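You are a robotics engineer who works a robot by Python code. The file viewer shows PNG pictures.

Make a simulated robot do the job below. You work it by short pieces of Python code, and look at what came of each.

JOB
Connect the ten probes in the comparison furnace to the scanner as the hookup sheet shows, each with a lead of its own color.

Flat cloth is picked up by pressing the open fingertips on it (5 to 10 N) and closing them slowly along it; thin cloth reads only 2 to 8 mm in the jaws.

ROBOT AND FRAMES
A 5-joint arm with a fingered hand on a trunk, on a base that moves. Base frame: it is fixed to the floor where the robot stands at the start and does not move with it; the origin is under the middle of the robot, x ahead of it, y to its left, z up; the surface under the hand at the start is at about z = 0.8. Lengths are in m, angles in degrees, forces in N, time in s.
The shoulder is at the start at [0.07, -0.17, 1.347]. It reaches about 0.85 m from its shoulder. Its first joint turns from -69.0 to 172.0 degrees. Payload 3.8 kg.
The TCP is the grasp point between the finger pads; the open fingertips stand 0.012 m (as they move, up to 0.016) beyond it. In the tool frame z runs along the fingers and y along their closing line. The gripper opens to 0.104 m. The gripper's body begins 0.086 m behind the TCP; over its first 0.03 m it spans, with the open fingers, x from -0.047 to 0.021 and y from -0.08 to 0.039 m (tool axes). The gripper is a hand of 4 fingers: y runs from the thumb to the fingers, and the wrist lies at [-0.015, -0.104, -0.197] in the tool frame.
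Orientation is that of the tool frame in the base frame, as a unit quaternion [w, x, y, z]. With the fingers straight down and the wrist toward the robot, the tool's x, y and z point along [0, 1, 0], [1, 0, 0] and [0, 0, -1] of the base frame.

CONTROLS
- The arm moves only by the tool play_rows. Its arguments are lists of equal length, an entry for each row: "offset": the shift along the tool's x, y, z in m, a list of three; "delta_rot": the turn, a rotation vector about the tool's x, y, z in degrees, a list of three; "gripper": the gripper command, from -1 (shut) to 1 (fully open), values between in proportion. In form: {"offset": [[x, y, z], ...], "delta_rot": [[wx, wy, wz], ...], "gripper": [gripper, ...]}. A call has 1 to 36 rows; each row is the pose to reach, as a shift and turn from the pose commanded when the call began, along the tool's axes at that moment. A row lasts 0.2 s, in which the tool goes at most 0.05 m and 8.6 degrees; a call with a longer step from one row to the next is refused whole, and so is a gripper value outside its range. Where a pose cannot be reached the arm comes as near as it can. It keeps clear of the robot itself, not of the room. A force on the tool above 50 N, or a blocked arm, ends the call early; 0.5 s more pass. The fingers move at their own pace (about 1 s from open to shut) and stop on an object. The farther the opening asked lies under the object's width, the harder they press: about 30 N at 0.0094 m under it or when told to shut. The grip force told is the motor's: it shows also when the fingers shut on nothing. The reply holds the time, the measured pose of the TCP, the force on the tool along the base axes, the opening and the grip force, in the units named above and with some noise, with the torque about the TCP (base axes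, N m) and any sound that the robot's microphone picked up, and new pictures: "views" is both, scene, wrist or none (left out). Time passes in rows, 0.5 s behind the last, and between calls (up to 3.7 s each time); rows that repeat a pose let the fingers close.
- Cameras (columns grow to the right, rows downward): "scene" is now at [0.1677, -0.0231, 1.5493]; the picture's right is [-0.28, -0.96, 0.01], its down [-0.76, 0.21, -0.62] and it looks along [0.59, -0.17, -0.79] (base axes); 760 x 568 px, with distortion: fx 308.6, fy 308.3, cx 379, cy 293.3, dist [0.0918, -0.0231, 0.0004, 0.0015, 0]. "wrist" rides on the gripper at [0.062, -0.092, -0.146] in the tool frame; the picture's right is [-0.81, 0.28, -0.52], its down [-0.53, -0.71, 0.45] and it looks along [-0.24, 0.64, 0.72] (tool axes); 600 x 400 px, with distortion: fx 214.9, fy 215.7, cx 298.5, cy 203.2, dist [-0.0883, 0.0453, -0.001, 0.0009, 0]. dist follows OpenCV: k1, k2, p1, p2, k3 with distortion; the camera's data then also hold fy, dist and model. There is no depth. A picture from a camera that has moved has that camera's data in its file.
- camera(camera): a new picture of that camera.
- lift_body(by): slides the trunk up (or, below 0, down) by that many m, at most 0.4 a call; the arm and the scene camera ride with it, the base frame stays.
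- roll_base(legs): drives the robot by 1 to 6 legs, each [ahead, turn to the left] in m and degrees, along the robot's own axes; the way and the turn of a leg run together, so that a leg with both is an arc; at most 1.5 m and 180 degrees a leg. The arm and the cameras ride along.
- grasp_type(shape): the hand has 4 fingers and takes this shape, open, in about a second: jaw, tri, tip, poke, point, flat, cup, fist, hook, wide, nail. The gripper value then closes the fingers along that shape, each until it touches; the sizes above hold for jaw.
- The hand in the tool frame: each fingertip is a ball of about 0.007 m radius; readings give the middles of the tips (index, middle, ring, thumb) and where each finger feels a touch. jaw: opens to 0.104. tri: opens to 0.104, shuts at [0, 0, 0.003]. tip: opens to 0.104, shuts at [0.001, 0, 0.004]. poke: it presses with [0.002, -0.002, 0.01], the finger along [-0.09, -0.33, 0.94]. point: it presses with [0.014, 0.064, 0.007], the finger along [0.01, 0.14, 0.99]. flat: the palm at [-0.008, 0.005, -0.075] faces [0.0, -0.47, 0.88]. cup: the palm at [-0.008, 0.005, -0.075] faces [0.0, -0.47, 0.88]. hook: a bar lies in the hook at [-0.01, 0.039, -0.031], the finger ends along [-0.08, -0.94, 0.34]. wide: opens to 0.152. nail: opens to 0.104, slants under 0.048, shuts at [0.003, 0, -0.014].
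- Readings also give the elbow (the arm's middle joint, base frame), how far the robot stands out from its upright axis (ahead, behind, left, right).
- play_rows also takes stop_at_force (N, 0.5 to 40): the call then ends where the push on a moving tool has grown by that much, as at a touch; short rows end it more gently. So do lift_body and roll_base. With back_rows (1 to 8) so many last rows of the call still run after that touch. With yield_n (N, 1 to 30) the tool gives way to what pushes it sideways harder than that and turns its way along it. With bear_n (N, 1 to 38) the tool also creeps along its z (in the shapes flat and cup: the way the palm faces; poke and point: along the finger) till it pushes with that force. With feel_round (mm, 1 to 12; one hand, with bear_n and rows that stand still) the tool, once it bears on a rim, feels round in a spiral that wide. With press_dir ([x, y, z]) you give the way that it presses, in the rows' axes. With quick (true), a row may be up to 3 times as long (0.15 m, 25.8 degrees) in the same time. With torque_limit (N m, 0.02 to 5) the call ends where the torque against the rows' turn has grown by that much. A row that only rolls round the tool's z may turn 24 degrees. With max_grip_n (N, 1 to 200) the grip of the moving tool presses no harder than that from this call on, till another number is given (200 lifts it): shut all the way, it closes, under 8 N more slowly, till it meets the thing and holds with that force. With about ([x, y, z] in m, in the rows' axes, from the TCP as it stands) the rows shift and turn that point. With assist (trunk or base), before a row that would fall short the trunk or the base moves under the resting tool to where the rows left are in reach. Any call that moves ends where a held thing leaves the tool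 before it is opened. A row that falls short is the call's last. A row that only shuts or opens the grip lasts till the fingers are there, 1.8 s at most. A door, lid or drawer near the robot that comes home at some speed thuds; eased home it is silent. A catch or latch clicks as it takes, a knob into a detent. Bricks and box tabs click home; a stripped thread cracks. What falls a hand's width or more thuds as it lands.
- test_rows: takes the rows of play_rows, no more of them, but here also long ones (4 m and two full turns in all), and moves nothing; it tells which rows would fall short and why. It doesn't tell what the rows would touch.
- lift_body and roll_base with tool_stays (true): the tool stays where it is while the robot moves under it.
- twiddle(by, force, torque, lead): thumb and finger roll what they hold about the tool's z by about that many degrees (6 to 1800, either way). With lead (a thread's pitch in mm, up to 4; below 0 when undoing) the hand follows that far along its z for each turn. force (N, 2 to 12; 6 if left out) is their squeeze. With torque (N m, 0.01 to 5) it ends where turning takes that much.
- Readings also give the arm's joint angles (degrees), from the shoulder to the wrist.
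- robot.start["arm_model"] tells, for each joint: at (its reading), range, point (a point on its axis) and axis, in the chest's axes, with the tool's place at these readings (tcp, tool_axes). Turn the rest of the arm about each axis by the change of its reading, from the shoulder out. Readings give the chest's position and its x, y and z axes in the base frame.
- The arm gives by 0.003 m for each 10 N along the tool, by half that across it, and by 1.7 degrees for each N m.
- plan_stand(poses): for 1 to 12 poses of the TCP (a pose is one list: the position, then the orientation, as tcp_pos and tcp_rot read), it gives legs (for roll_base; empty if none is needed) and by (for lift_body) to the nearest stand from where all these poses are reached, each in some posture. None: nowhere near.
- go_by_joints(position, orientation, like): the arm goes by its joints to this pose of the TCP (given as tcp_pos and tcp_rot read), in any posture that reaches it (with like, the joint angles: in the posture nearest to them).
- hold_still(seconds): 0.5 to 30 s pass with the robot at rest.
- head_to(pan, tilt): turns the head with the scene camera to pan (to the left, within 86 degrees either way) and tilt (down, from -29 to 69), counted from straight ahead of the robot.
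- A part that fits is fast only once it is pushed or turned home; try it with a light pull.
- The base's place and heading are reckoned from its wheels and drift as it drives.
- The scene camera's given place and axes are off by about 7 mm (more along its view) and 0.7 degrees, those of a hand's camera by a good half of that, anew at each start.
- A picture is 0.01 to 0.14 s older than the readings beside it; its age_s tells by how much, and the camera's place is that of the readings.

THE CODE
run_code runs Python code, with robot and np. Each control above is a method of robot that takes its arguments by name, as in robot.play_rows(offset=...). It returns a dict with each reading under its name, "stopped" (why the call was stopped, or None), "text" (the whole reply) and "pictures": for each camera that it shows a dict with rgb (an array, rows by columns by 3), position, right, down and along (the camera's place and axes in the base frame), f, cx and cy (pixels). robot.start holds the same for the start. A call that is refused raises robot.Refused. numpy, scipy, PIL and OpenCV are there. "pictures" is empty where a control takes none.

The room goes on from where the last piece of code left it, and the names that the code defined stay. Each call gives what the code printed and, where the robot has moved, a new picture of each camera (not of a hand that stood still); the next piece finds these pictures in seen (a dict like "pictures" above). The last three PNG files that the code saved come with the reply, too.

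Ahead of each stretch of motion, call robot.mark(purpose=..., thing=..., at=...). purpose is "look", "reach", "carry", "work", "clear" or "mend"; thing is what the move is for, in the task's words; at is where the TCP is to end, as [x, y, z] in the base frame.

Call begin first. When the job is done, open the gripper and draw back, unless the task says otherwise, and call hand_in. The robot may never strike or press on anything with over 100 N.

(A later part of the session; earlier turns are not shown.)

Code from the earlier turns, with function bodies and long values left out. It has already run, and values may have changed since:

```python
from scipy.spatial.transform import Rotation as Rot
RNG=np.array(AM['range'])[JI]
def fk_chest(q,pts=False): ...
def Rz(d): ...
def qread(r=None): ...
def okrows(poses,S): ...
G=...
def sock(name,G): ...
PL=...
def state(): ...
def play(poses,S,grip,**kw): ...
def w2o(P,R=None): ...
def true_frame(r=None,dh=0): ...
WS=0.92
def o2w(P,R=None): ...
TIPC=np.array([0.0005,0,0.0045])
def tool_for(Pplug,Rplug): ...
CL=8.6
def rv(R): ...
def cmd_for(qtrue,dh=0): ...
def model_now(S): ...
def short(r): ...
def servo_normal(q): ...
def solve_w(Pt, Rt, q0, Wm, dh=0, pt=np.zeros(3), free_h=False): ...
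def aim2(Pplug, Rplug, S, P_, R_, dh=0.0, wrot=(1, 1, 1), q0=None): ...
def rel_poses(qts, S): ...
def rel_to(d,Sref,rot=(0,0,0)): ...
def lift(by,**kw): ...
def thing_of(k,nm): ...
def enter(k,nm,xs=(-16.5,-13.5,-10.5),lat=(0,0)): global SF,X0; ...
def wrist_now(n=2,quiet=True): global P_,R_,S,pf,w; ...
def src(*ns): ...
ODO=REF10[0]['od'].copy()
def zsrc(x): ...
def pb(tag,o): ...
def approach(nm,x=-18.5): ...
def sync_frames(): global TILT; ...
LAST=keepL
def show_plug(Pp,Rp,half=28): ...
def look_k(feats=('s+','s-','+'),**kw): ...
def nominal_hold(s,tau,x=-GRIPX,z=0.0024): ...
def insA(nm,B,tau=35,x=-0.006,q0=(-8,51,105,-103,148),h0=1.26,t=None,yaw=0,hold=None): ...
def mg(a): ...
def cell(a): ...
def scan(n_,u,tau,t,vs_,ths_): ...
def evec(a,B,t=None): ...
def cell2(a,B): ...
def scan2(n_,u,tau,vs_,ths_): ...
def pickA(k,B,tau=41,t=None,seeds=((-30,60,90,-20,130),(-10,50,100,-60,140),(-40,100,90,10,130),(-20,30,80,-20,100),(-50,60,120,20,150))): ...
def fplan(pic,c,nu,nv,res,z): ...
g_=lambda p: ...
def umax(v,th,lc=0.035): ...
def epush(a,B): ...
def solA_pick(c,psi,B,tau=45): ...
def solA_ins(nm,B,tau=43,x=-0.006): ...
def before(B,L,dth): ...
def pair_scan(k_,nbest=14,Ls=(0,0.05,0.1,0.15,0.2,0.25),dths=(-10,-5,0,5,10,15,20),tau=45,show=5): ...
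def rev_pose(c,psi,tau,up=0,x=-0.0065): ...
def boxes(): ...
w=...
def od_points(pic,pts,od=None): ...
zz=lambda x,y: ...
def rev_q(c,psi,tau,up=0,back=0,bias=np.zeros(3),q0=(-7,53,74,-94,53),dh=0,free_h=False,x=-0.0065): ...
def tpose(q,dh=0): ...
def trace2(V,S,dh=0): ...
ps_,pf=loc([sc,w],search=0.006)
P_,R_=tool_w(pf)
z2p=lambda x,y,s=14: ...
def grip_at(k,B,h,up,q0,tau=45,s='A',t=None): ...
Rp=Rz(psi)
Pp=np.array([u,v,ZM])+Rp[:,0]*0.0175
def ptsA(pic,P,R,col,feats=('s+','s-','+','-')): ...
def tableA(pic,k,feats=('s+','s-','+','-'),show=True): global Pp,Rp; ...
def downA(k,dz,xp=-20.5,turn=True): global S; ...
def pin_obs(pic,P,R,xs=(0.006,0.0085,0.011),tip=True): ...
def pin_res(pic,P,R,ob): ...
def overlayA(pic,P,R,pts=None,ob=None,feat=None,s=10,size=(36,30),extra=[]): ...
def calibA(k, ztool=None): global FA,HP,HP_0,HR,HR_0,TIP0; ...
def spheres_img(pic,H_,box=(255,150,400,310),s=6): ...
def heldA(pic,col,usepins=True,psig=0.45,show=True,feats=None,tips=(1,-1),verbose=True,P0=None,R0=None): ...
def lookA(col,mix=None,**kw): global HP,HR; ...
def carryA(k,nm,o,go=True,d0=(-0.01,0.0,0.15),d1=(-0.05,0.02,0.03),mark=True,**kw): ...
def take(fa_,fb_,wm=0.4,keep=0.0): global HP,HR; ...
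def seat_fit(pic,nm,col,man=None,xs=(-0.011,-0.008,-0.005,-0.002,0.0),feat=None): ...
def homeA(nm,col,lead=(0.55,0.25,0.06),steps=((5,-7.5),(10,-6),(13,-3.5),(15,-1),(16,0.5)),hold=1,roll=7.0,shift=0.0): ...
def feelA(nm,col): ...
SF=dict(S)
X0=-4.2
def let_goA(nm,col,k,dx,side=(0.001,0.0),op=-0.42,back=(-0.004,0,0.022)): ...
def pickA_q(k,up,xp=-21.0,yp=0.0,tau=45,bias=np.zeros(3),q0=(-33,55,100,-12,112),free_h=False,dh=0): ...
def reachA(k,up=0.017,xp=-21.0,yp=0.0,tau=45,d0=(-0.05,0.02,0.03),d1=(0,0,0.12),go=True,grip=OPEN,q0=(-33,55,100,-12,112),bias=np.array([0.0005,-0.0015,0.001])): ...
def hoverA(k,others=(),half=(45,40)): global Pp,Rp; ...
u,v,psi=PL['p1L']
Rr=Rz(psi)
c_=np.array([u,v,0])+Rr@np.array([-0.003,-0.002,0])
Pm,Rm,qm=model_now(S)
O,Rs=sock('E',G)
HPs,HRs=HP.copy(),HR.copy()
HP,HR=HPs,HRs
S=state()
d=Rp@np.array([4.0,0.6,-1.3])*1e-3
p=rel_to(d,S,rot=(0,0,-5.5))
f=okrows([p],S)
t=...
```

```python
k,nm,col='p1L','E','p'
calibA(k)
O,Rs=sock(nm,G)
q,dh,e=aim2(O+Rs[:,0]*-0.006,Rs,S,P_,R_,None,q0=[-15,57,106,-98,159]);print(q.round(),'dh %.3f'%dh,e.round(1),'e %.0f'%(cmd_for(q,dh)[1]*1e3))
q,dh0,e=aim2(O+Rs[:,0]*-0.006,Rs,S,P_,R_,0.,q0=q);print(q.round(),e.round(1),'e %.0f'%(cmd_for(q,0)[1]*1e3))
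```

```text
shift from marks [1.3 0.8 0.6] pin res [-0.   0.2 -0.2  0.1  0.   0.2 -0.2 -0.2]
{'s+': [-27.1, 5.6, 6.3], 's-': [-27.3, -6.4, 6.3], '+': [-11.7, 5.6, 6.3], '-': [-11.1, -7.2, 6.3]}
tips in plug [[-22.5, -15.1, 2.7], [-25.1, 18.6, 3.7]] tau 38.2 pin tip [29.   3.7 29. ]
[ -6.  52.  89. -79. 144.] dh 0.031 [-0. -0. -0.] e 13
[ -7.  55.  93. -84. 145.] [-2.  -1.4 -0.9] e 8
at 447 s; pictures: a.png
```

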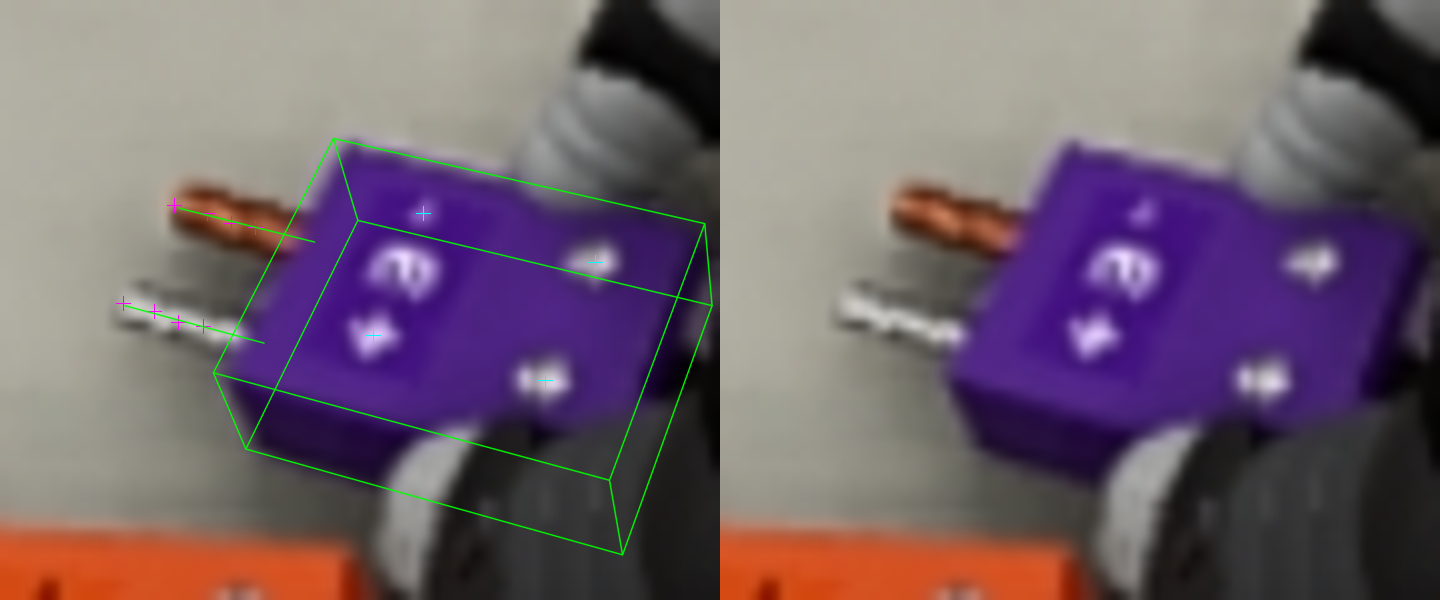

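```python
robot.mark(purpose='carry',thing=thing_of(k,nm),at=w2o(tool_for(*sock(nm,G))[0]).tolist())
r=lift(0.029);short(r);wrist_now(3,False)
q,dh,e=aim2(O+Rs[:,0]*-0.006,Rs,S,P_,R_,None,q0=q);print(q.round(),'dh %.3f'%dh,e.round(1),'e %.0f'%(cmd_for(q,dh)[1]*1e3))
fa_,fb_=lookA(col)
q2,_,e=aim2(O+Rs[:,0]*-0.027,Rs,S,P_,R_,0.,q0=q);print(q2.round(),e.round(1))
o=dict(qn=cmd_for(q2,0)[0],dh=0,lg=None)
carryA(k,nm,o,go=False,d0=(-0.01,-0.01,0.10),d1=(-0.06,0.02,0.0))
```

```text
t 448.0 F [ 0.4 -0.4  0. ] now [ 0.4 -0.4  0. ] T [0.02, 0.01, 0.0] tilt [1.95 0.22] w 0.0152 13.7 [-35.2  56.4  97.9 -17.2 114.3] []
loc ['A,B,D,E,F,G,'] rms 0.06 pe [[0.5, -0.0, 0.2, 0.0, -0.0, -0.0]] base [ 0.128  0.361 36.734]
[ -6.  53.  90. -80. 145.] dh -0.004 [-0.  0.  0.] e 17
heldA: change [ 0.6  0.1 -0.2 -0.2  1.2 -0.2] tau 39.4 pin tip [27.6  3.  30.8] res {'s+': [0.0, 0.0], 's-': [0.1, -0.1], '+': [0.0, -0.1], '-': [-0.1, 0.1]} 
heldA +pins: change [ 0.6  0.  -0.3 -0.5  1.  -0.3] tau 39.2 pin tip [27.7  3.2 30.7] res {'s+': [0.0, 0.1], 's-': [0.2, -0.1], '+': [0.0, -0.2], '-': [-0.1, 0.1]} [ 0.2 -0.5 -0.   2.1 -0.  -0.2  0.1 -0.6]
  old pin tips [-157.8  178.8  -71.8] deg [ 0.3  0.5 74. ]
  marks pin tips [-158.5  179.   -74.1] deg [-0.1  1.7 75.5]
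  pins pin tips [-158.4  179.   -74. ] deg [-0.2  1.4 75.4]
F [ 0.4 -0.4  0. ] [[0.0001, 0.0132, 0.0043], None, None, [-0.0008, -0.0136, 0.0023]] 13.7
[-11.  54.  94. -82. 149.] [-0.2 -0.1 -0.1]
min sv 0.060 table [35. 50. 60. 69. 78.] 69 e max 15
[-38.  61.  95. -13. 118.] [0.727 0.247 0.842] psi 74 pitch -3 roll -0 e 15 ratio 0.27
[-40.  67. 100. -21. 121.] [0.728 0.243 0.858] psi 74 pitch -8 roll -2 e 11 ratio 0.23
[-42.  71. 103. -29. 123.] [0.733 0.235 0.869] psi 72 pitch -12 roll -3 e 9 ratio 0.23
[-42.  73. 106. -36. 126.] [0.743 0.224 0.878] psi 67 pitch -15 roll -5 e 8 ratio 0.26
[-41.  73. 106. -44. 128.] [0.759 0.207 0.888] psi 60 pitch -16 roll -8 e 9 ratio 0.36
[-39.  71. 106. -49. 130.] [0.775 0.189 0.897] psi 53 pitch -15 roll -9 e 10 ratio 0.51
[-36.  69. 105. -54. 132.] [0.787 0.17  0.906] psi 46 pitch -14 roll -10 e 10 ratio 0.64
[-33.  67. 104. -58. 134.] [0.798 0.153 0.91 ] psi 39 pitch -11 roll -10 e 10 ratio 0.65
[-29.  64. 102. -61. 136.] [0.808 0.138 0.912] psi 33 pitch -9 roll -10 e 10 ratio 0.61
[-25.  61.  99. -64. 138.] [0.819 0.125 0.912] psi 26 pitch -6 roll -9 e 10 ratio 0.56
[-21.  58.  96. -67. 139.] [0.83  0.112 0.911] psi 20 pitch -4 roll -7 e 10 ratio 0.53
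[-16.  56.  93. -69. 141.] [0.841 0.101 0.91 ] psi 13 pitch -2 roll -5 e 11 ratio 0.51
[-12.  53.  89. -72. 143.] [0.852 0.091 0.908] psi 6 pitch -1 roll -3 e 13 ratio 0.49
[ -8.  52.  87. -73. 144.] [0.859 0.085 0.906] psi 2 pitch 0 roll -1 e 14 ratio 0.49
[ -6.  51.  85. -74. 145.] [0.862 0.083 0.905] psi -0 pitch 1 roll -0 e 14 ratio 0.48
path rows 15 offset [15, 11, 9, 8, 9, 10, 10, 10, 10, 10, 10, 11, 13, 14, 14] min ratio 0.23 centres [-0.8, -0.4, 0.0] clear [('probeE', 10, 15, 14), ('probeD', 29, 15, 13), ('rodE', 40, 15, 14)] 
NOT RUN
at 448 s; pictures: scene, wrist, a.png
```

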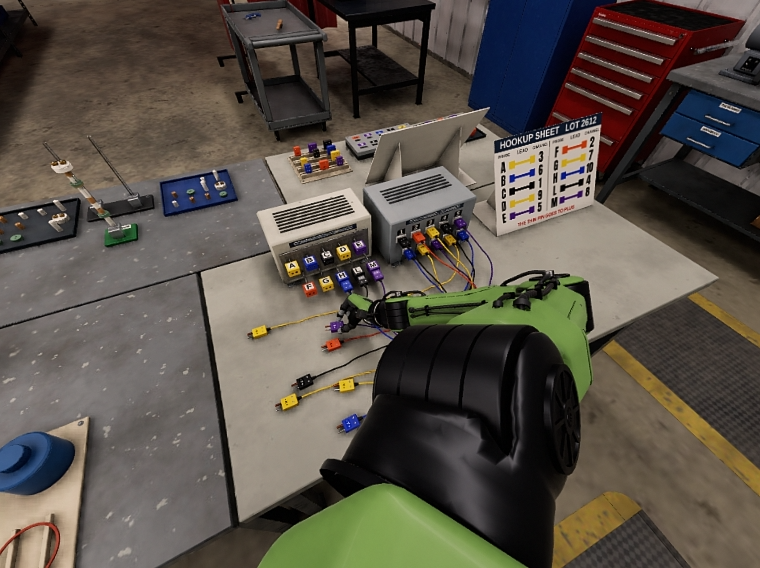

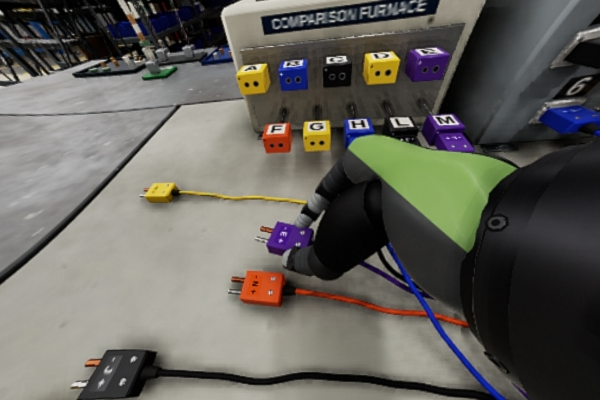

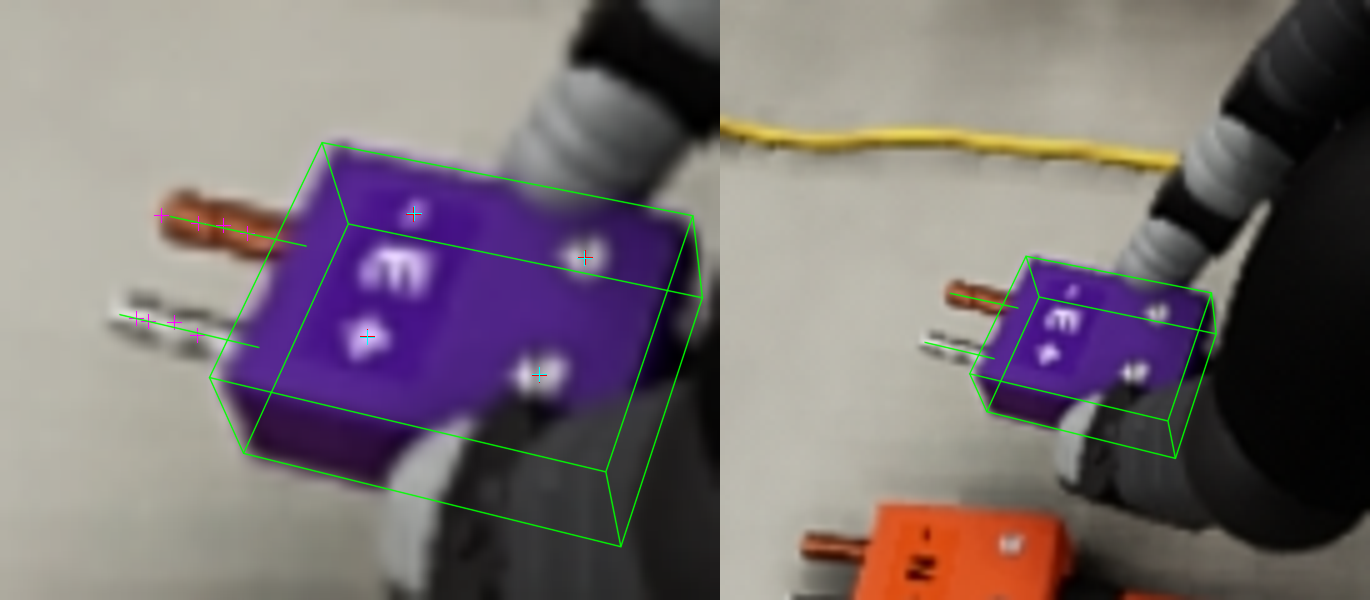

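```python
take(fa_,fb_,keep=0.2)
q2,_,e=aim2(O+Rs[:,0]*-0.027,Rs,S,P_,R_,0.,q0=q);print(q2.round(),e.round(1))
o=dict(qn=cmd_for(q2,0)[0],dh=0,lg=None)
r=carryA(k,nm,o,go=True,d0=(-0.01,-0.01,0.10),d1=(-0.06,0.02,0.0),mark=False)
if r is not None: fa_,fb_=lookA(col)
```

```text
[-10.  53.  94. -82. 149.] [0.4 0.3 0.1]
min sv 0.060 table [34. 48. 59. 68. 77.] 68 e max 15
path rows 15 offset [15, 11, 9, 8, 9, 10, 10, 10, 10, 10, 10, 11, 13, 14, 14] min ratio 0.23 centres [-0.8, -0.4, 0.0] clear [('probeE', 10, 15, 14), ('probeD', 29, 15, 13), ('rodE', 40, 15, 14)] 
t 451.5 F [-1.4 -0.9 -0.2] now [-1.4 -0.9 -0.2] T [-0.04, -0.03, -0.01] tilt [1.93 0.21] w 0.0162 13.7 [-10.3  52.9  93.7 -81.7 148.9] []
loc ['C,D,E,*'] rms 0.06 pe [[-0.1, 0.8, -1.2, 0.2, 0.0, -0.1]] base [ 0.128  0.362 36.666]
heldA: change [ 1.  -0.  -0.1  0.7 -1.7  0.3] tau 36.6 pin tip [29.4  3.  29.6] res {'s+': [0.0, 0.1], 's-': [0.0, -0.1], '+': [-0.2, 0.2], '-': [0.2, -0.2]} 
heldA +pins: change [ 1.  -0.  -0.1  0.3 -1.4  0. ] tau 36.8 pin tip [29.3  3.2 29.7] res {'s+': [-0.0, 0.1], 's-': [0.1, -0.1], '+': [-0.2, 0.2], '-': [0.2, -0.2]} [-0.2  0.3  0.3  0.  -0.1 -0.2 -0.2  0.1]
  old pin tips [-11.7   4.3  -1.5] deg [0.9 0.2 0.2]
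  marks pin tips [-11.    4.5   0.1] deg [ 2.3 -2.2  0.4]
  pins pin tips [-11.    4.3  -0.1] deg [ 1.9 -2.   0.1]
F [-1.4 -0.9 -0.2] [[0.0, 0.0132, 0.0056], None, None, [-0.0004, -0.0126, 0.003]] 13.7
at 452 s; pictures: scene, wrist, a.png
```

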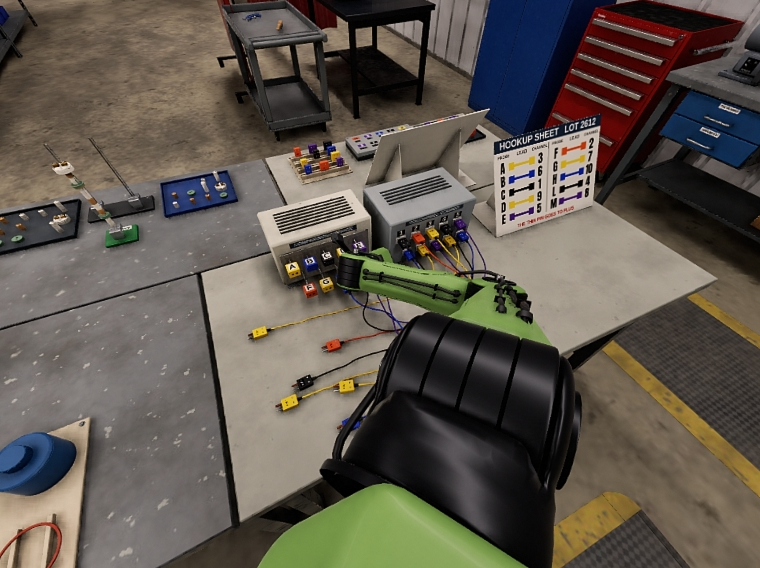

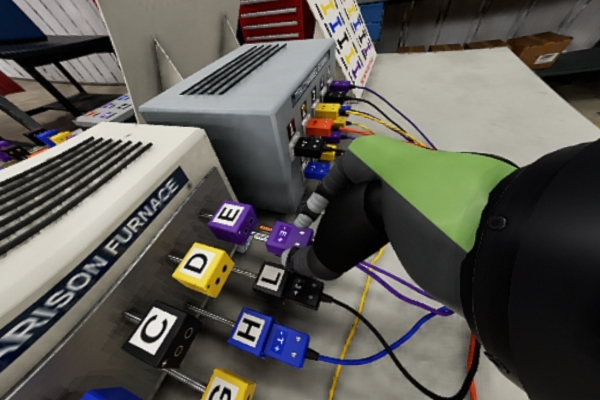

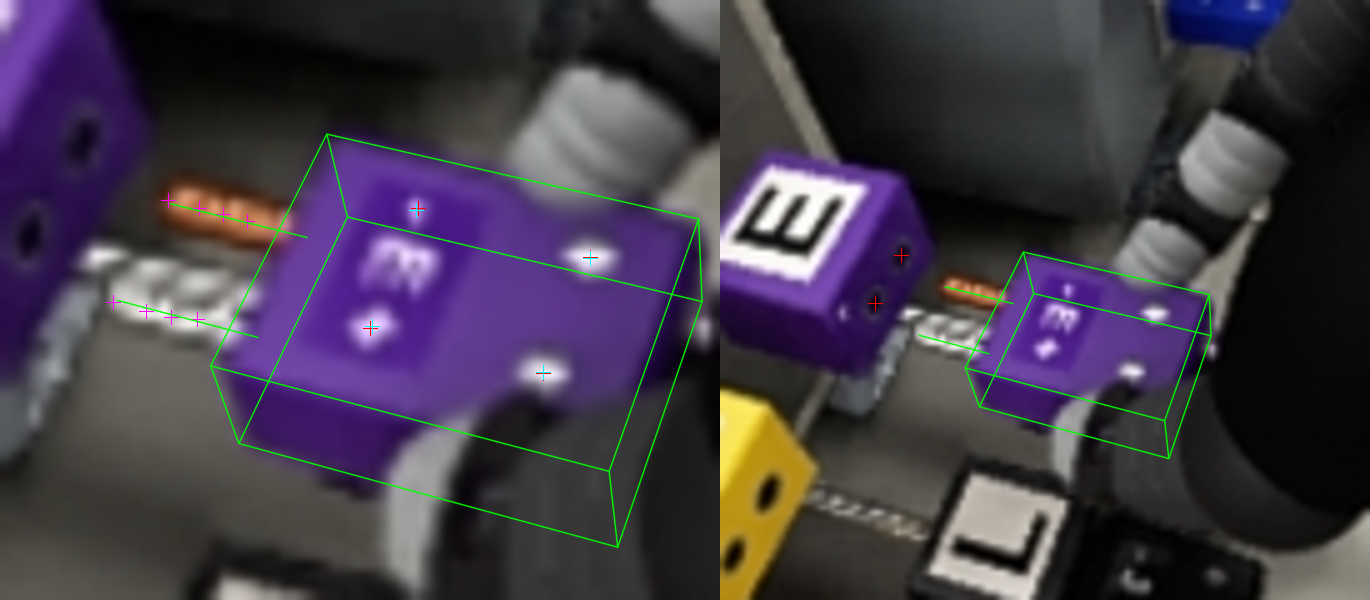

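```python
take(fa_,fb_,keep=0.15)
q,dh,e=aim2(O+Rs[:,0]*-0.006,Rs,S,P_,R_,None);print(q.round(),'dh %.3f'%dh,e.round(1),'e %.0f'%(cmd_for(q,dh)[1]*1e3))
q,_,e=aim2(O+Rs[:,0]*-0.006,Rs,S,P_,R_,0.);print(q.round(),e.round(1),'e %.0f'%(cmd_for(q,0)[1]*1e3))
if np.abs(e).max()<1.6:
    r=approach(nm,x=-18.3)
    if r is not None: wrist_now(3,False);fa_,fb_=lookA(col)
```

```text
[ -5.  53.  90. -83. 143.] dh -0.008 [-0.  0. -0.] e 14
[ -5.  52.  89. -81. 143.] [0.5 0.4 0.2] e 15
turn left [0.2 0.1 0.1] [0.2 0.1 0.1] e 13 
t 452.2 F [-0.3  0.8 -0.9] now [-0.3  0.8 -0.9] T [0.0, 0.02, 0.0] tilt [1.93 0.22] w 0.0162 13.7 [ -7.4  52.4  91.4 -82.9 145. ] []
loc ['C,D,*'] rms 0.07 pe [[-1.3, 0.1, -1.5, -0.1, 0.1, -0.0]] base [ 0.128  0.362 36.663]
heldA: change [ 1.  -0.  -0.1  0.7 -1.5  0.3] tau 36.7 pin tip [29.4  3.  29.7] res {'s+': [0.0, 0.1], 's-': [0.0, -0.1], '+': [-0.2, 0.2], '-': [0.2, -0.2]} 
heldA +pins: change [ 1.  -0.  -0.1  0.4 -2.2  0.2] tau 36.1 pin tip [29.7  3.1 29.3] res {'s+': [-0.0, 0.1], 's-': [0.1, -0.1], '+': [-0.2, 0.1], '-': [0.2, -0.3]} [ 0.2  0.4 -0.1 -0.3 -0.2 -0.1 -0.3  0.3]
  old pin tips [-3.9  0.1  1.3] deg [ 0.2 -0.  -0. ]
  marks pin tips [-3.8  0.2  1.5] deg [ 0.6 -0.4  0.2]
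  pins pin tips [-3.8  0.2  2. ] deg [ 0.4 -1.1  0. ]
F [-0.3  0.8 -0.9] [[0.0002, 0.0132, 0.0057], None, None, [-0.0009, -0.0122, 0.0026]] 13.7
at 452 s; pictures: scene, wrist, a.png
```

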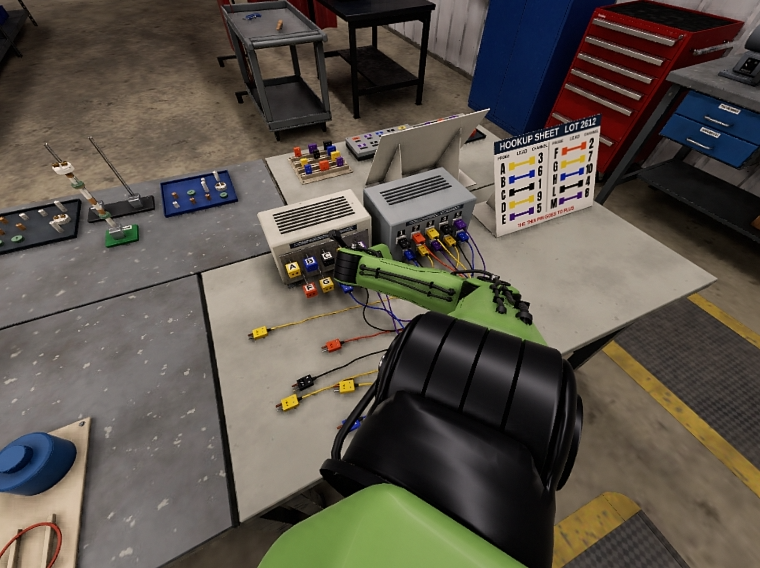

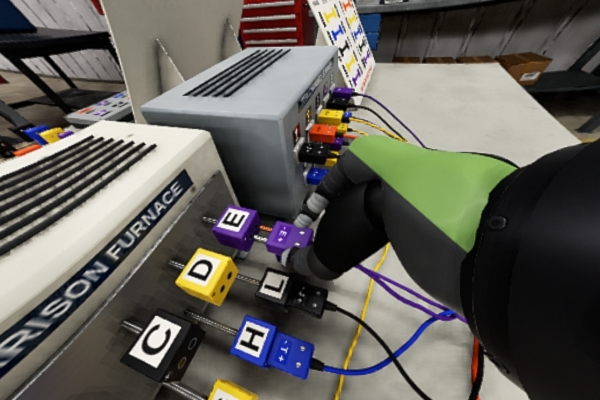

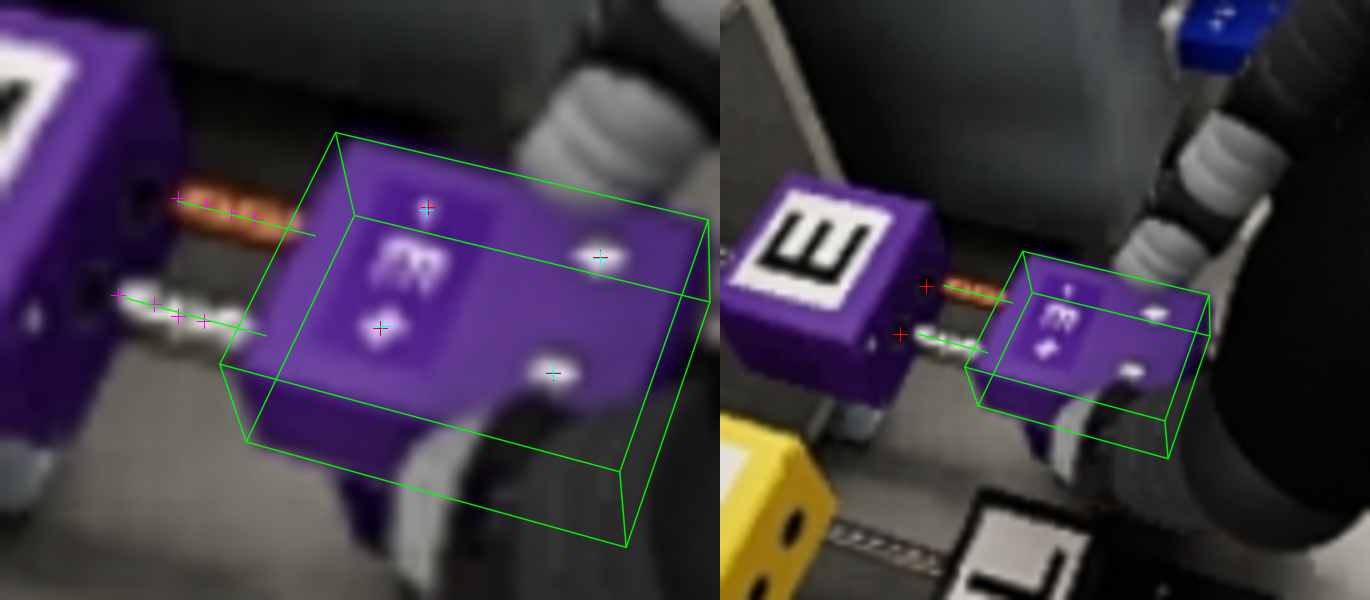

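```python
print(zsrc(w));take(fa_,fb_,keep=0.3)
ok=enter(k,nm,xs=(-16.8,-13.5,-10.3),lat=(0,0));print(ok)
fa_,fb_=lookA(col,tips=())
```

```text
[0.9156 0.9151 0.9141 1.34  ]
turn left [0.1 0.1 0.1] [0.3 0.2 0.1] e 15 
t 453.2 F [-0.7 -1.2  0.2] now [-0.7 -1.2  0.2] T [0.04, -0.03, -0.01] tilt [1.93 0.21] w 0.0162 13.4 [ -5.2  51.6  89.  -82.5 142.5] []
face [-10.1  -1.3  -0.4] F [-0.7 -1.2  0.2]
True
heldA: change [ 0.8 -0.   0.   0.3  0.   0.5] tau 38.3 pin tip [28.3  2.4 30.3] res {'s+': [-0.1, -0.0], 's-': [0.1, -0.0], '+': [-0.1, 0.1], '-': [0.1, -0.1]} 
heldA +pins: change [ 0.8 -0.   0.   0.3  0.   0.5] tau 38.3 pin tip [28.3  2.4 30.3] res {'s+': [-0.1, -0.0], 's-': [0.1, -0.0], '+': [-0.1, 0.1], '-': [0.1, -0.1]} 
  old pin tips [ 4.2 -1.3 -0.5] deg [ 0.3  0.4 -0.1]
  marks pin tips [ 3.7 -0.6 -1.8] deg [-0.7  2.1  1. ]
  pins pin tips [ 3.7 -0.6 -1.8] deg [-0.7  2.1  1. ]
F [-0.7 -1.2  0.2] [[-0.0004, 0.0125, 0.0044], None, None, [-0.001, -0.0128, 0.003]] 13.4
at 453 s; pictures: scene, wrist, a.png
```

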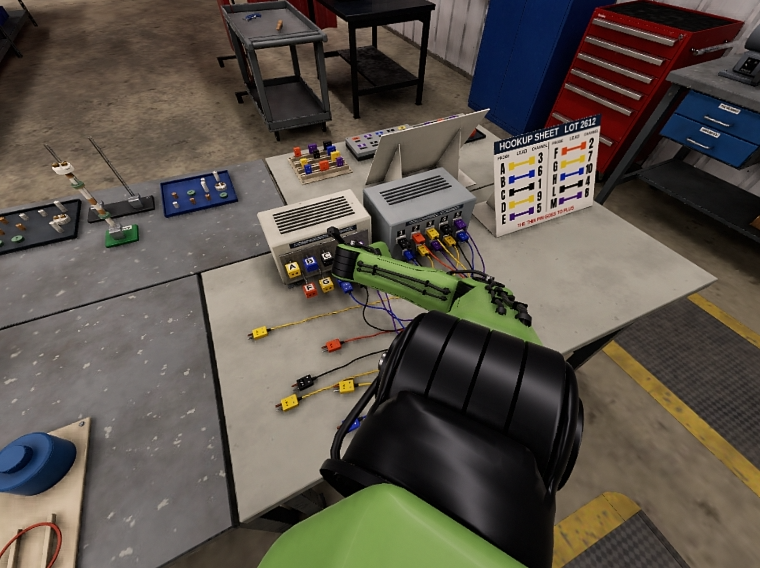

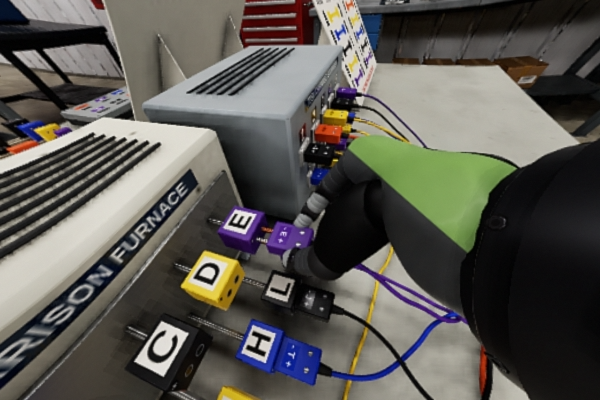

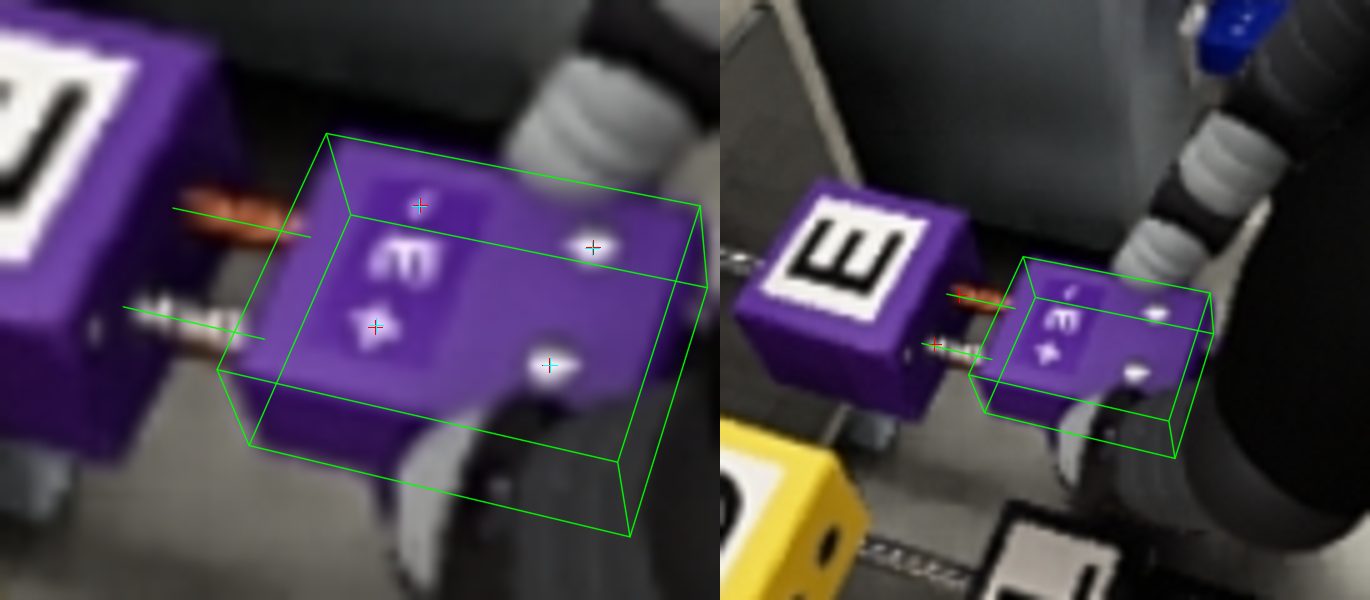

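```python
def homeA(nm,col,lead=(0.55,0.25,0.06),steps=((5,-7.5),(10,-6),(13,-3.5),(15,-1),(16,0.5)),hold=1,roll=7.0,shift=0.0,grip=-1):
    ax=model_now(SF)[1][:,2]
    ps=[rel_to(np.array([x-X0+lead[0]*F,lead[1]*F,lead[2]*F])*1e-3,SF,rot=ax*roll*F/16) for F,x in steps]
    if shift:
        qm=model_now(SF)[2];nn=servo_normal(qm);c,Rch=true_frame();sg=np.sign((c+Rch@fk_chest(qm)[0]-SF['P'])@nn[:3])*shift
        ps=[(P+sg*min(1,(i+1)/2)*nn[:3],Rot.from_rotvec(sg*min(1,(i+1)/2)*nn[3:]/WS**2).as_matrix()@R) for i,(P,R) in enumerate(ps)]
    ps+=[ps[-1]]*hold;f=okrows(ps,S)
    if f: print(f);return None
    r=play(ps,S,grip);short(r);print('gap to command %.1f'%(np.linalg.norm(np.array(r['tcp_pos'])-ps[-1][0])*1e3));feelA(nm,col);return 'snap' in r['text']
X0=-10.5
t=np.array(LAST['fingertips']);print('tips in socket frame',((P_+t[[0,3]]@R_.T-O)*1e3).round(1).tolist())
sn=homeA(nm,col,lead=(0.55,0.25,0.0),steps=((2,-9),(5,-7.5),(9,-6)),hold=0,grip=-0.9);print(sn)
```

```text
tips in socket frame [[-33.5, -16.9, 2.0], [-37.2, 17.9, 2.6]]
t 454.2 F [-3.2 -1.8 -0.1] now [-3.2 -1.8 -0.1] T [-0.03, -0.02, -0.08] tilt [1.92 0.16] w 0.0158 30.0 [ -1.8  50.1  86.3 -83.6 142.8] []
gap to command 20.1
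tips [[0.4, 15.7, 4.3], [-2.1, -17.6, 2.3]] in socket frame [[-28.2, -15.2, 0.4], [-31.0, 18.1, 2.0]] hand [ 2.5  8.6 -0.6] [[0.0006, 0.0126, 0.0054], None, None, [-0.0023, -0.0116, 0.0026]]
force [-3.2 -1.8 -0.1] moment at the pins [-0.017 -0.044 -0.016]
seat: face at -5.1 side [ 0.2 -0.2] deg [-0.1 -1.5  1.8] cost 2.3 ['s+', 's-', '+', '-']
False
at 454 s; pictures: scene, wrist, a.png
```

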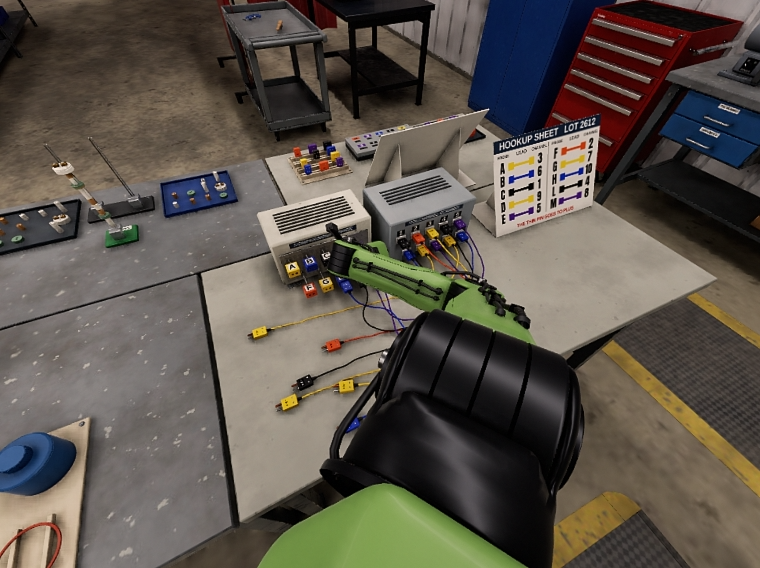

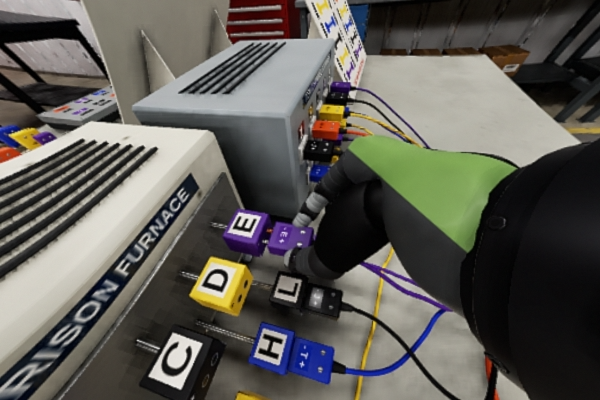

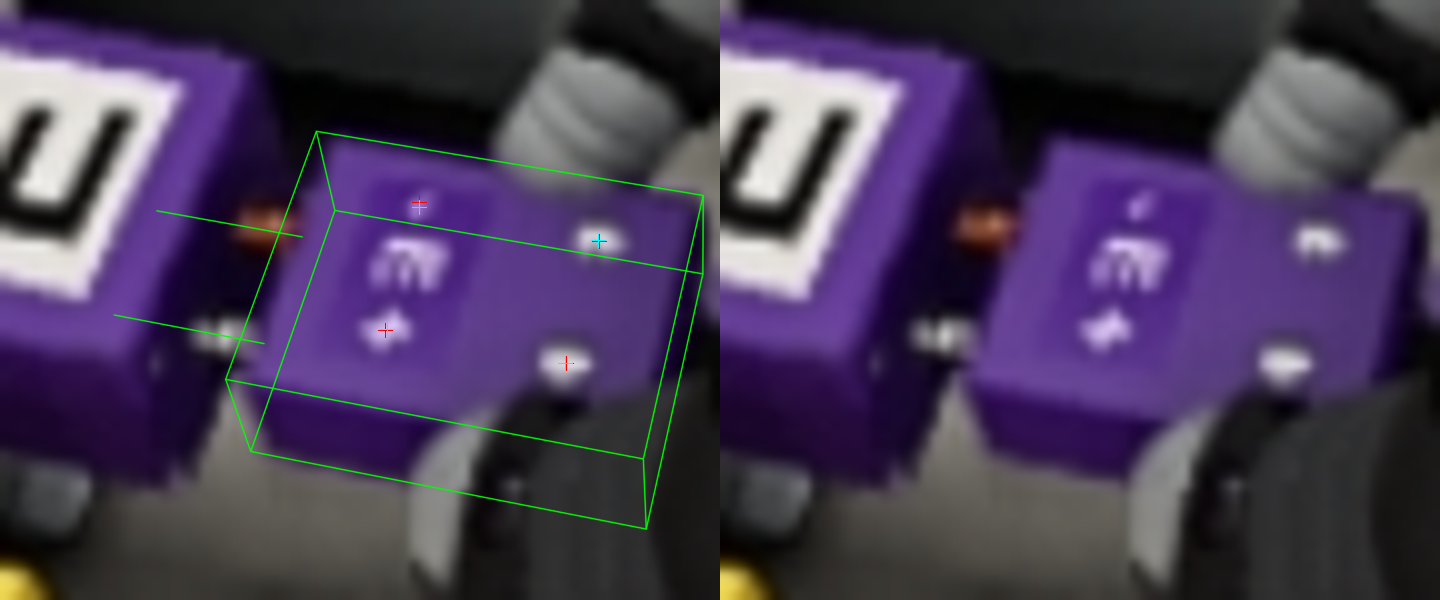

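```python
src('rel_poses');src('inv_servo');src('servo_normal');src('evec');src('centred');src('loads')
ax=model_now(SF)[1][:,2]
for F,x in ((9,-6),(13,-3.5),(15,-1),(16,0.5)):
  for roll in (7,4,0):
    Pm,Rm,qm=model_now(SF);d=np.array([x-X0+0.55*F,0.25*F,0.0])*1e-3
    q,_,e,res=solve_w(Pm+Rm@TIPC+d,Rot.from_rotvec(np.radians(ax*roll*F/16)).as_matrix()@Rm,qm,np.eye(3),0,TIPC)
    p=rel_poses([q],SF)[0];c,Rch=true_frame();print(F,x,roll,q.round(1),e.round(1),'e %.1f'%(cmd_for(q)[1]*1e3),'gap vec',((p[0]-c-Rch@fk_chest(q)[0])*1e3).round(1))
print(qread(),S['q'],(S['P']-np.array(LAST['tcp_pos']))*1e3)
```

```text
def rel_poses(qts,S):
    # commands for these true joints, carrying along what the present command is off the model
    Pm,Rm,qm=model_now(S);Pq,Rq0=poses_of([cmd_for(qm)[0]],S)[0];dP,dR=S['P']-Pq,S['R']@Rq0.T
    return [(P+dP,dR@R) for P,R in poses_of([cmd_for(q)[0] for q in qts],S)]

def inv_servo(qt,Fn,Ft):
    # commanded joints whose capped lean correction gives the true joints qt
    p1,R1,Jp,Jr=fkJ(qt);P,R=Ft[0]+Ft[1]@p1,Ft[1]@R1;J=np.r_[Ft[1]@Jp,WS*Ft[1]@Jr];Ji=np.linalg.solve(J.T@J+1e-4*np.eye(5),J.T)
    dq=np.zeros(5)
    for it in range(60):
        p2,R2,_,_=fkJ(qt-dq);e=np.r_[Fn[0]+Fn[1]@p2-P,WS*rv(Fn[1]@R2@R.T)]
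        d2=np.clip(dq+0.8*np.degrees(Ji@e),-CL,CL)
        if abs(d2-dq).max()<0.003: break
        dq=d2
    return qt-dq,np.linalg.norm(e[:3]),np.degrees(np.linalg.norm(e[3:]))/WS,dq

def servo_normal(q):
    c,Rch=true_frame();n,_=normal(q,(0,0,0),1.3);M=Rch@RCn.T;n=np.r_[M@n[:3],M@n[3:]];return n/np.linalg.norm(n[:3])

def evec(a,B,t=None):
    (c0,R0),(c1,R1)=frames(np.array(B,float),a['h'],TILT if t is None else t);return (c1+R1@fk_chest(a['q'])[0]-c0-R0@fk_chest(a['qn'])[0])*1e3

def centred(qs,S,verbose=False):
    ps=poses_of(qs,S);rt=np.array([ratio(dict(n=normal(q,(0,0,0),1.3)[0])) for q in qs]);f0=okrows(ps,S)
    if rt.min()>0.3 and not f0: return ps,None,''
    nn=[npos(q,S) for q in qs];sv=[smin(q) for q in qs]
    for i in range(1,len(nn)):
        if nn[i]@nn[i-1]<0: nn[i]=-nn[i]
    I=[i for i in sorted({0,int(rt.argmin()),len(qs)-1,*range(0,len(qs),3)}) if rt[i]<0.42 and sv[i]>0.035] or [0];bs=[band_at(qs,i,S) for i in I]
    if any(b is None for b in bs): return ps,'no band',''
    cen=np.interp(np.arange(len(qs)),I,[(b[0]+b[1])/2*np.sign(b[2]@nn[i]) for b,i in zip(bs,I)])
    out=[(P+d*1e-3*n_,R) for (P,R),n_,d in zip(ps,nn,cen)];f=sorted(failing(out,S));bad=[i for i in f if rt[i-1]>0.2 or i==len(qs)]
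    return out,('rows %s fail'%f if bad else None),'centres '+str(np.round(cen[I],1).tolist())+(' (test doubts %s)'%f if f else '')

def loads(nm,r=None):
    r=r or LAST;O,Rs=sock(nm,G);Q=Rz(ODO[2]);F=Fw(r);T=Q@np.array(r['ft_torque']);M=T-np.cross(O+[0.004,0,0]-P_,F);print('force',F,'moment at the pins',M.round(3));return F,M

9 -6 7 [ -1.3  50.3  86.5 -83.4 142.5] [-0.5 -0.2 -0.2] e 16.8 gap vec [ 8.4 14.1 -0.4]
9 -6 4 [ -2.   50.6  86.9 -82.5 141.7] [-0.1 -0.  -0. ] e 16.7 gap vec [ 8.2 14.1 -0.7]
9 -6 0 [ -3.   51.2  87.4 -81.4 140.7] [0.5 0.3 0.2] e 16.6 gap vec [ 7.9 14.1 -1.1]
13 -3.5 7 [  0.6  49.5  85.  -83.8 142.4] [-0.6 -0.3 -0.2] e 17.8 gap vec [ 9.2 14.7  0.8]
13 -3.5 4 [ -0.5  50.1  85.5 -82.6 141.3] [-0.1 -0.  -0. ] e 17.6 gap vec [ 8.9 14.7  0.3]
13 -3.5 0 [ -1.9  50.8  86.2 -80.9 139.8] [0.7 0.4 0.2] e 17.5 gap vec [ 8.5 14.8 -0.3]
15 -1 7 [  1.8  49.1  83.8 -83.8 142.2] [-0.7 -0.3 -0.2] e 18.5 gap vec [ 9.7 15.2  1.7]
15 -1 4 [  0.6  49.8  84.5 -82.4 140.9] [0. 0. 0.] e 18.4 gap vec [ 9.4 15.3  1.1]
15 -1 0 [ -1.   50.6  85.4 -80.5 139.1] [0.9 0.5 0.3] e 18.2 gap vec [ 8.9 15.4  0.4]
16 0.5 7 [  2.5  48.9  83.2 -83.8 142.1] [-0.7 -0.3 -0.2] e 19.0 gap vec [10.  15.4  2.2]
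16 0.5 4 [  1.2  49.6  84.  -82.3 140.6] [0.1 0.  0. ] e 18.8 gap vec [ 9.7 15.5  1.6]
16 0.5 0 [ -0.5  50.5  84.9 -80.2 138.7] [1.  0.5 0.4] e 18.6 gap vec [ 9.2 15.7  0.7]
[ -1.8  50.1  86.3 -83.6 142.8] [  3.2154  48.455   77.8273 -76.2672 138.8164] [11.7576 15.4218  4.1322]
at 454 s; pictures: none, as the robot has not moved
```

```python
Pm,Rm,qm=model_now(SF);ax=Rm[:,2];F,x=16,0.5;d=np.array([x-X0+0.55*F,0.25*F,0.0])*1e-3
c,Rch=true_frame()
for pit in (-6,-3,0,3,6):
  for roll in (0,4,7):
    q,_,e,res=solve_w(Pm+Rm@TIPC+d,Rot.from_rotvec(np.radians(ax*roll+np.array([0,pit,0]))).as_matrix()@Rm,qm,np.eye(3),0,TIPC)
    p=rel_poses([q],SF)[0];R1=o2w(c,Rch@fk_chest(q)[1])[1];g=Rz(ODO[2])@((p[0]-c-Rch@fk_chest(q)[0])*1e3)
    print(pit,roll,q.round(1),'turn',np.degrees(rv(R1@Rm.T)).round(1),'e %.1f'%(cmd_for(q)[1]*1e3),'gap',g.round(1),'with load %.1f'%np.linalg.norm(g+[8.8,4,0]),'dq',cmd_for(q)[2].round(1) if hasattr(cmd_for(q)[2],'round') else cmd_for(q)[2], (Rz(ODO[2])@servo_normal(q)[:3]).round(2))
print(CL,WS,ODO)
Pn,Rn,qn_=model_now(S);print('present gap world',(Rz(ODO[2])@(S['P']-np.array(LAST['tcp_pos']))*1e3).round(1),'model gap',(Rz(ODO[2])@(S['P']-c-Rch@fk_chest(qn_)[0])*1e3).round(1),qn_.round(1))
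print('at SF',(Rz(ODO[2])@(SF['P']-c-Rch@fk_chest(qm)[0])*1e3).round(1))
```

```text
-6 0 [ -4.2  51.9  86.6 -76.  144.8] turn [ 3.3 -3.6  1. ] e 18.2 gap [ 4.1 17.3 -1.2] with load 24.9 dq 1.5 [-0.26 -0.68  0.68]
-6 4 [ -2.6  50.9  85.9 -78.1 146.8] turn [ 4.8 -4.2 -2.5] e 18.4 gap [ 4.6 17.3 -0.5] with load 25.2 dq 1.6 [-0.29 -0.7   0.66]
-6 7 [ -1.5  50.3  85.4 -79.6 148.3] turn [ 5.9 -4.6 -5.1] e 18.5 gap [ 5.  17.3  0.1] with load 25.4 dq 1.6 [-0.32 -0.7   0.64]
-3 0 [ -2.5  51.2  85.8 -78.1 141.8] turn [ 2.1 -1.7  0.7] e 18.4 gap [ 4.7 17.3 -0.3] with load 25.2 dq 1.6 [-0.3  -0.69  0.65]
-3 4 [ -0.8  50.3  85.  -80.1 143.8] turn [ 3.6 -2.1 -2.8] e 18.5 gap [ 5.2 17.3  0.5] with load 25.5 dq 1.6 [-0.33 -0.7   0.63]
-3 7 [  0.4  49.6  84.4 -81.7 145.3] turn [ 4.7 -2.4 -5.4] e 18.7 gap [ 5.6 17.4  1.1] with load 25.8 dq 1.7 [-0.36 -0.71  0.61]
0 0 [ -0.5  50.5  84.9 -80.2 138.7] turn [1.  0.5 0.4] e 18.6 gap [ 5.3 17.4  0.7] with load 25.6 dq 1.7 [-0.34 -0.7   0.62]
0 4 [  1.2  49.6  84.  -82.3 140.6] turn [ 2.4  0.2 -3.2] e 18.8 gap [ 5.8 17.4  1.6] with load 25.9 dq 1.7 [-0.37 -0.71  0.59]
0 7 [  2.5  48.9  83.2 -83.8 142.1] turn [ 3.5 -0.1 -5.8] e 19.0 gap [ 6.2 17.4  2.2] with load 26.2 dq 1.8 [-0.4  -0.72  0.57]
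3 0 [  1.6  49.7  83.7 -82.4 135.4] turn [-0.1  2.9 -0.1] e 18.9 gap [ 5.9 17.4  1.9] with load 26.0 dq 1.8 [-0.39 -0.71  0.59]
3 4 [  3.3  48.9  82.6 -84.5 137.3] turn [ 1.4  2.7 -3.6] e 19.1 gap [ 6.4 17.3  2.8] with load 26.4 dq 1.9 [-0.42 -0.72  0.56]
3 7 [  4.7  48.2  81.8 -86.  138.7] turn [ 2.5  2.5 -6.3] e 19.3 gap [ 6.8 17.3  3.5] with load 26.6 dq 1.9 [-0.44 -0.72  0.54]
6 0 [  3.9  49.   82.3 -84.6 132. ] turn [-1.1  5.6 -0.5] e 19.3 gap [ 6.6 17.4  3.2] with load 26.5 dq 1.9 [-0.43 -0.71  0.55]
6 4 [  5.7  48.2  81.1 -86.6 133.8] turn [ 0.4  5.4 -4. ] e 19.5 gap [ 7.1 17.3  4.2] with load 26.9 dq 2.0 [-0.46 -0.71  0.52]
6 7 [  7.1  47.6  80.1 -88.1 135.2] turn [ 1.5  5.4 -6.7] e 19.7 gap [ 7.4 17.2  5. ] with load 27.1 dq 2.1 [-0.49 -0.71  0.5 ]
8.6 0.92 [-0.0369  0.0112 13.4035]
present gap world [ 7.9 17.7  4.1] model gap [ 5.  15.8 -0.3] [ -1.4  50.3  86.4 -83.3 142.6]
at SF [ 3.8 13.9 -2.6]
at 454 s; pictures: none, as the robot has not moved
```

```python
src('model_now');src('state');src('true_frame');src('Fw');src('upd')
print(LAST['text'])
print('seen',P_,'tcp',o2w(np.array(LAST['tcp_pos']),np.eye(3))[0],'model',model_now(S)[0],'fk',o2w(c+Rch@fk_chest(qread())[0],np.eye(3))[0],zsrc(w))
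print('cmd',o2w(S['P'],np.eye(3))[0],'SF cmd',o2w(SF['P'],np.eye(3))[0],'SF model',model_now(SF)[0])
```

```text
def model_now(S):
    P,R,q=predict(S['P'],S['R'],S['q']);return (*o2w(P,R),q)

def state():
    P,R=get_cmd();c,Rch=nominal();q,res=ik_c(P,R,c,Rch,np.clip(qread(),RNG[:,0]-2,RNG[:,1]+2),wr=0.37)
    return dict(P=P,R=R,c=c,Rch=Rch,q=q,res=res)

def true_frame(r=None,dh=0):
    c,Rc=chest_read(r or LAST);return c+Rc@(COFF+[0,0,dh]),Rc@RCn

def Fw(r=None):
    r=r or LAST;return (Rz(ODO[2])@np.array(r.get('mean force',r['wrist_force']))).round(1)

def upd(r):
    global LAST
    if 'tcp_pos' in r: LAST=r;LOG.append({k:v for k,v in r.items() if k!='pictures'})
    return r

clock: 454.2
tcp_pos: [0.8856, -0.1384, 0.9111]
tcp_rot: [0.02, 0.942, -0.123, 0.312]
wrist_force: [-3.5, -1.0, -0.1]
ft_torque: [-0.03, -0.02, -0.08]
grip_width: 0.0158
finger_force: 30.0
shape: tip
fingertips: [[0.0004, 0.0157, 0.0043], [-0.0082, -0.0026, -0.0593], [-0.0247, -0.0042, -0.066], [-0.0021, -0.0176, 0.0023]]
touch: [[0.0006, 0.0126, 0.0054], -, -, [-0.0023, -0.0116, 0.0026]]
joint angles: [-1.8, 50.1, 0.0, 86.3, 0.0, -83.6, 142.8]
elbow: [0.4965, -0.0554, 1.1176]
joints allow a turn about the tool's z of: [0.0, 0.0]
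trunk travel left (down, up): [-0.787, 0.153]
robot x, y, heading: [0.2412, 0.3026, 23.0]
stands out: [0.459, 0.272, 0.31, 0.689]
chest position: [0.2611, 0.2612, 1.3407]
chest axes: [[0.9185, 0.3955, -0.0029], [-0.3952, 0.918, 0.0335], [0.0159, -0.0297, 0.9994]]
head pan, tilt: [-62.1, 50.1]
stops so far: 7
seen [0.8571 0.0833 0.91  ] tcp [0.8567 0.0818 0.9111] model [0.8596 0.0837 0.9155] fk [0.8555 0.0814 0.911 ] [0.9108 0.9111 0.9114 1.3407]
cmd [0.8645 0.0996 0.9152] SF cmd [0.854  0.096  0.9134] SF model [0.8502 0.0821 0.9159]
at 454 s; pictures: none, as the robot has not moved
```

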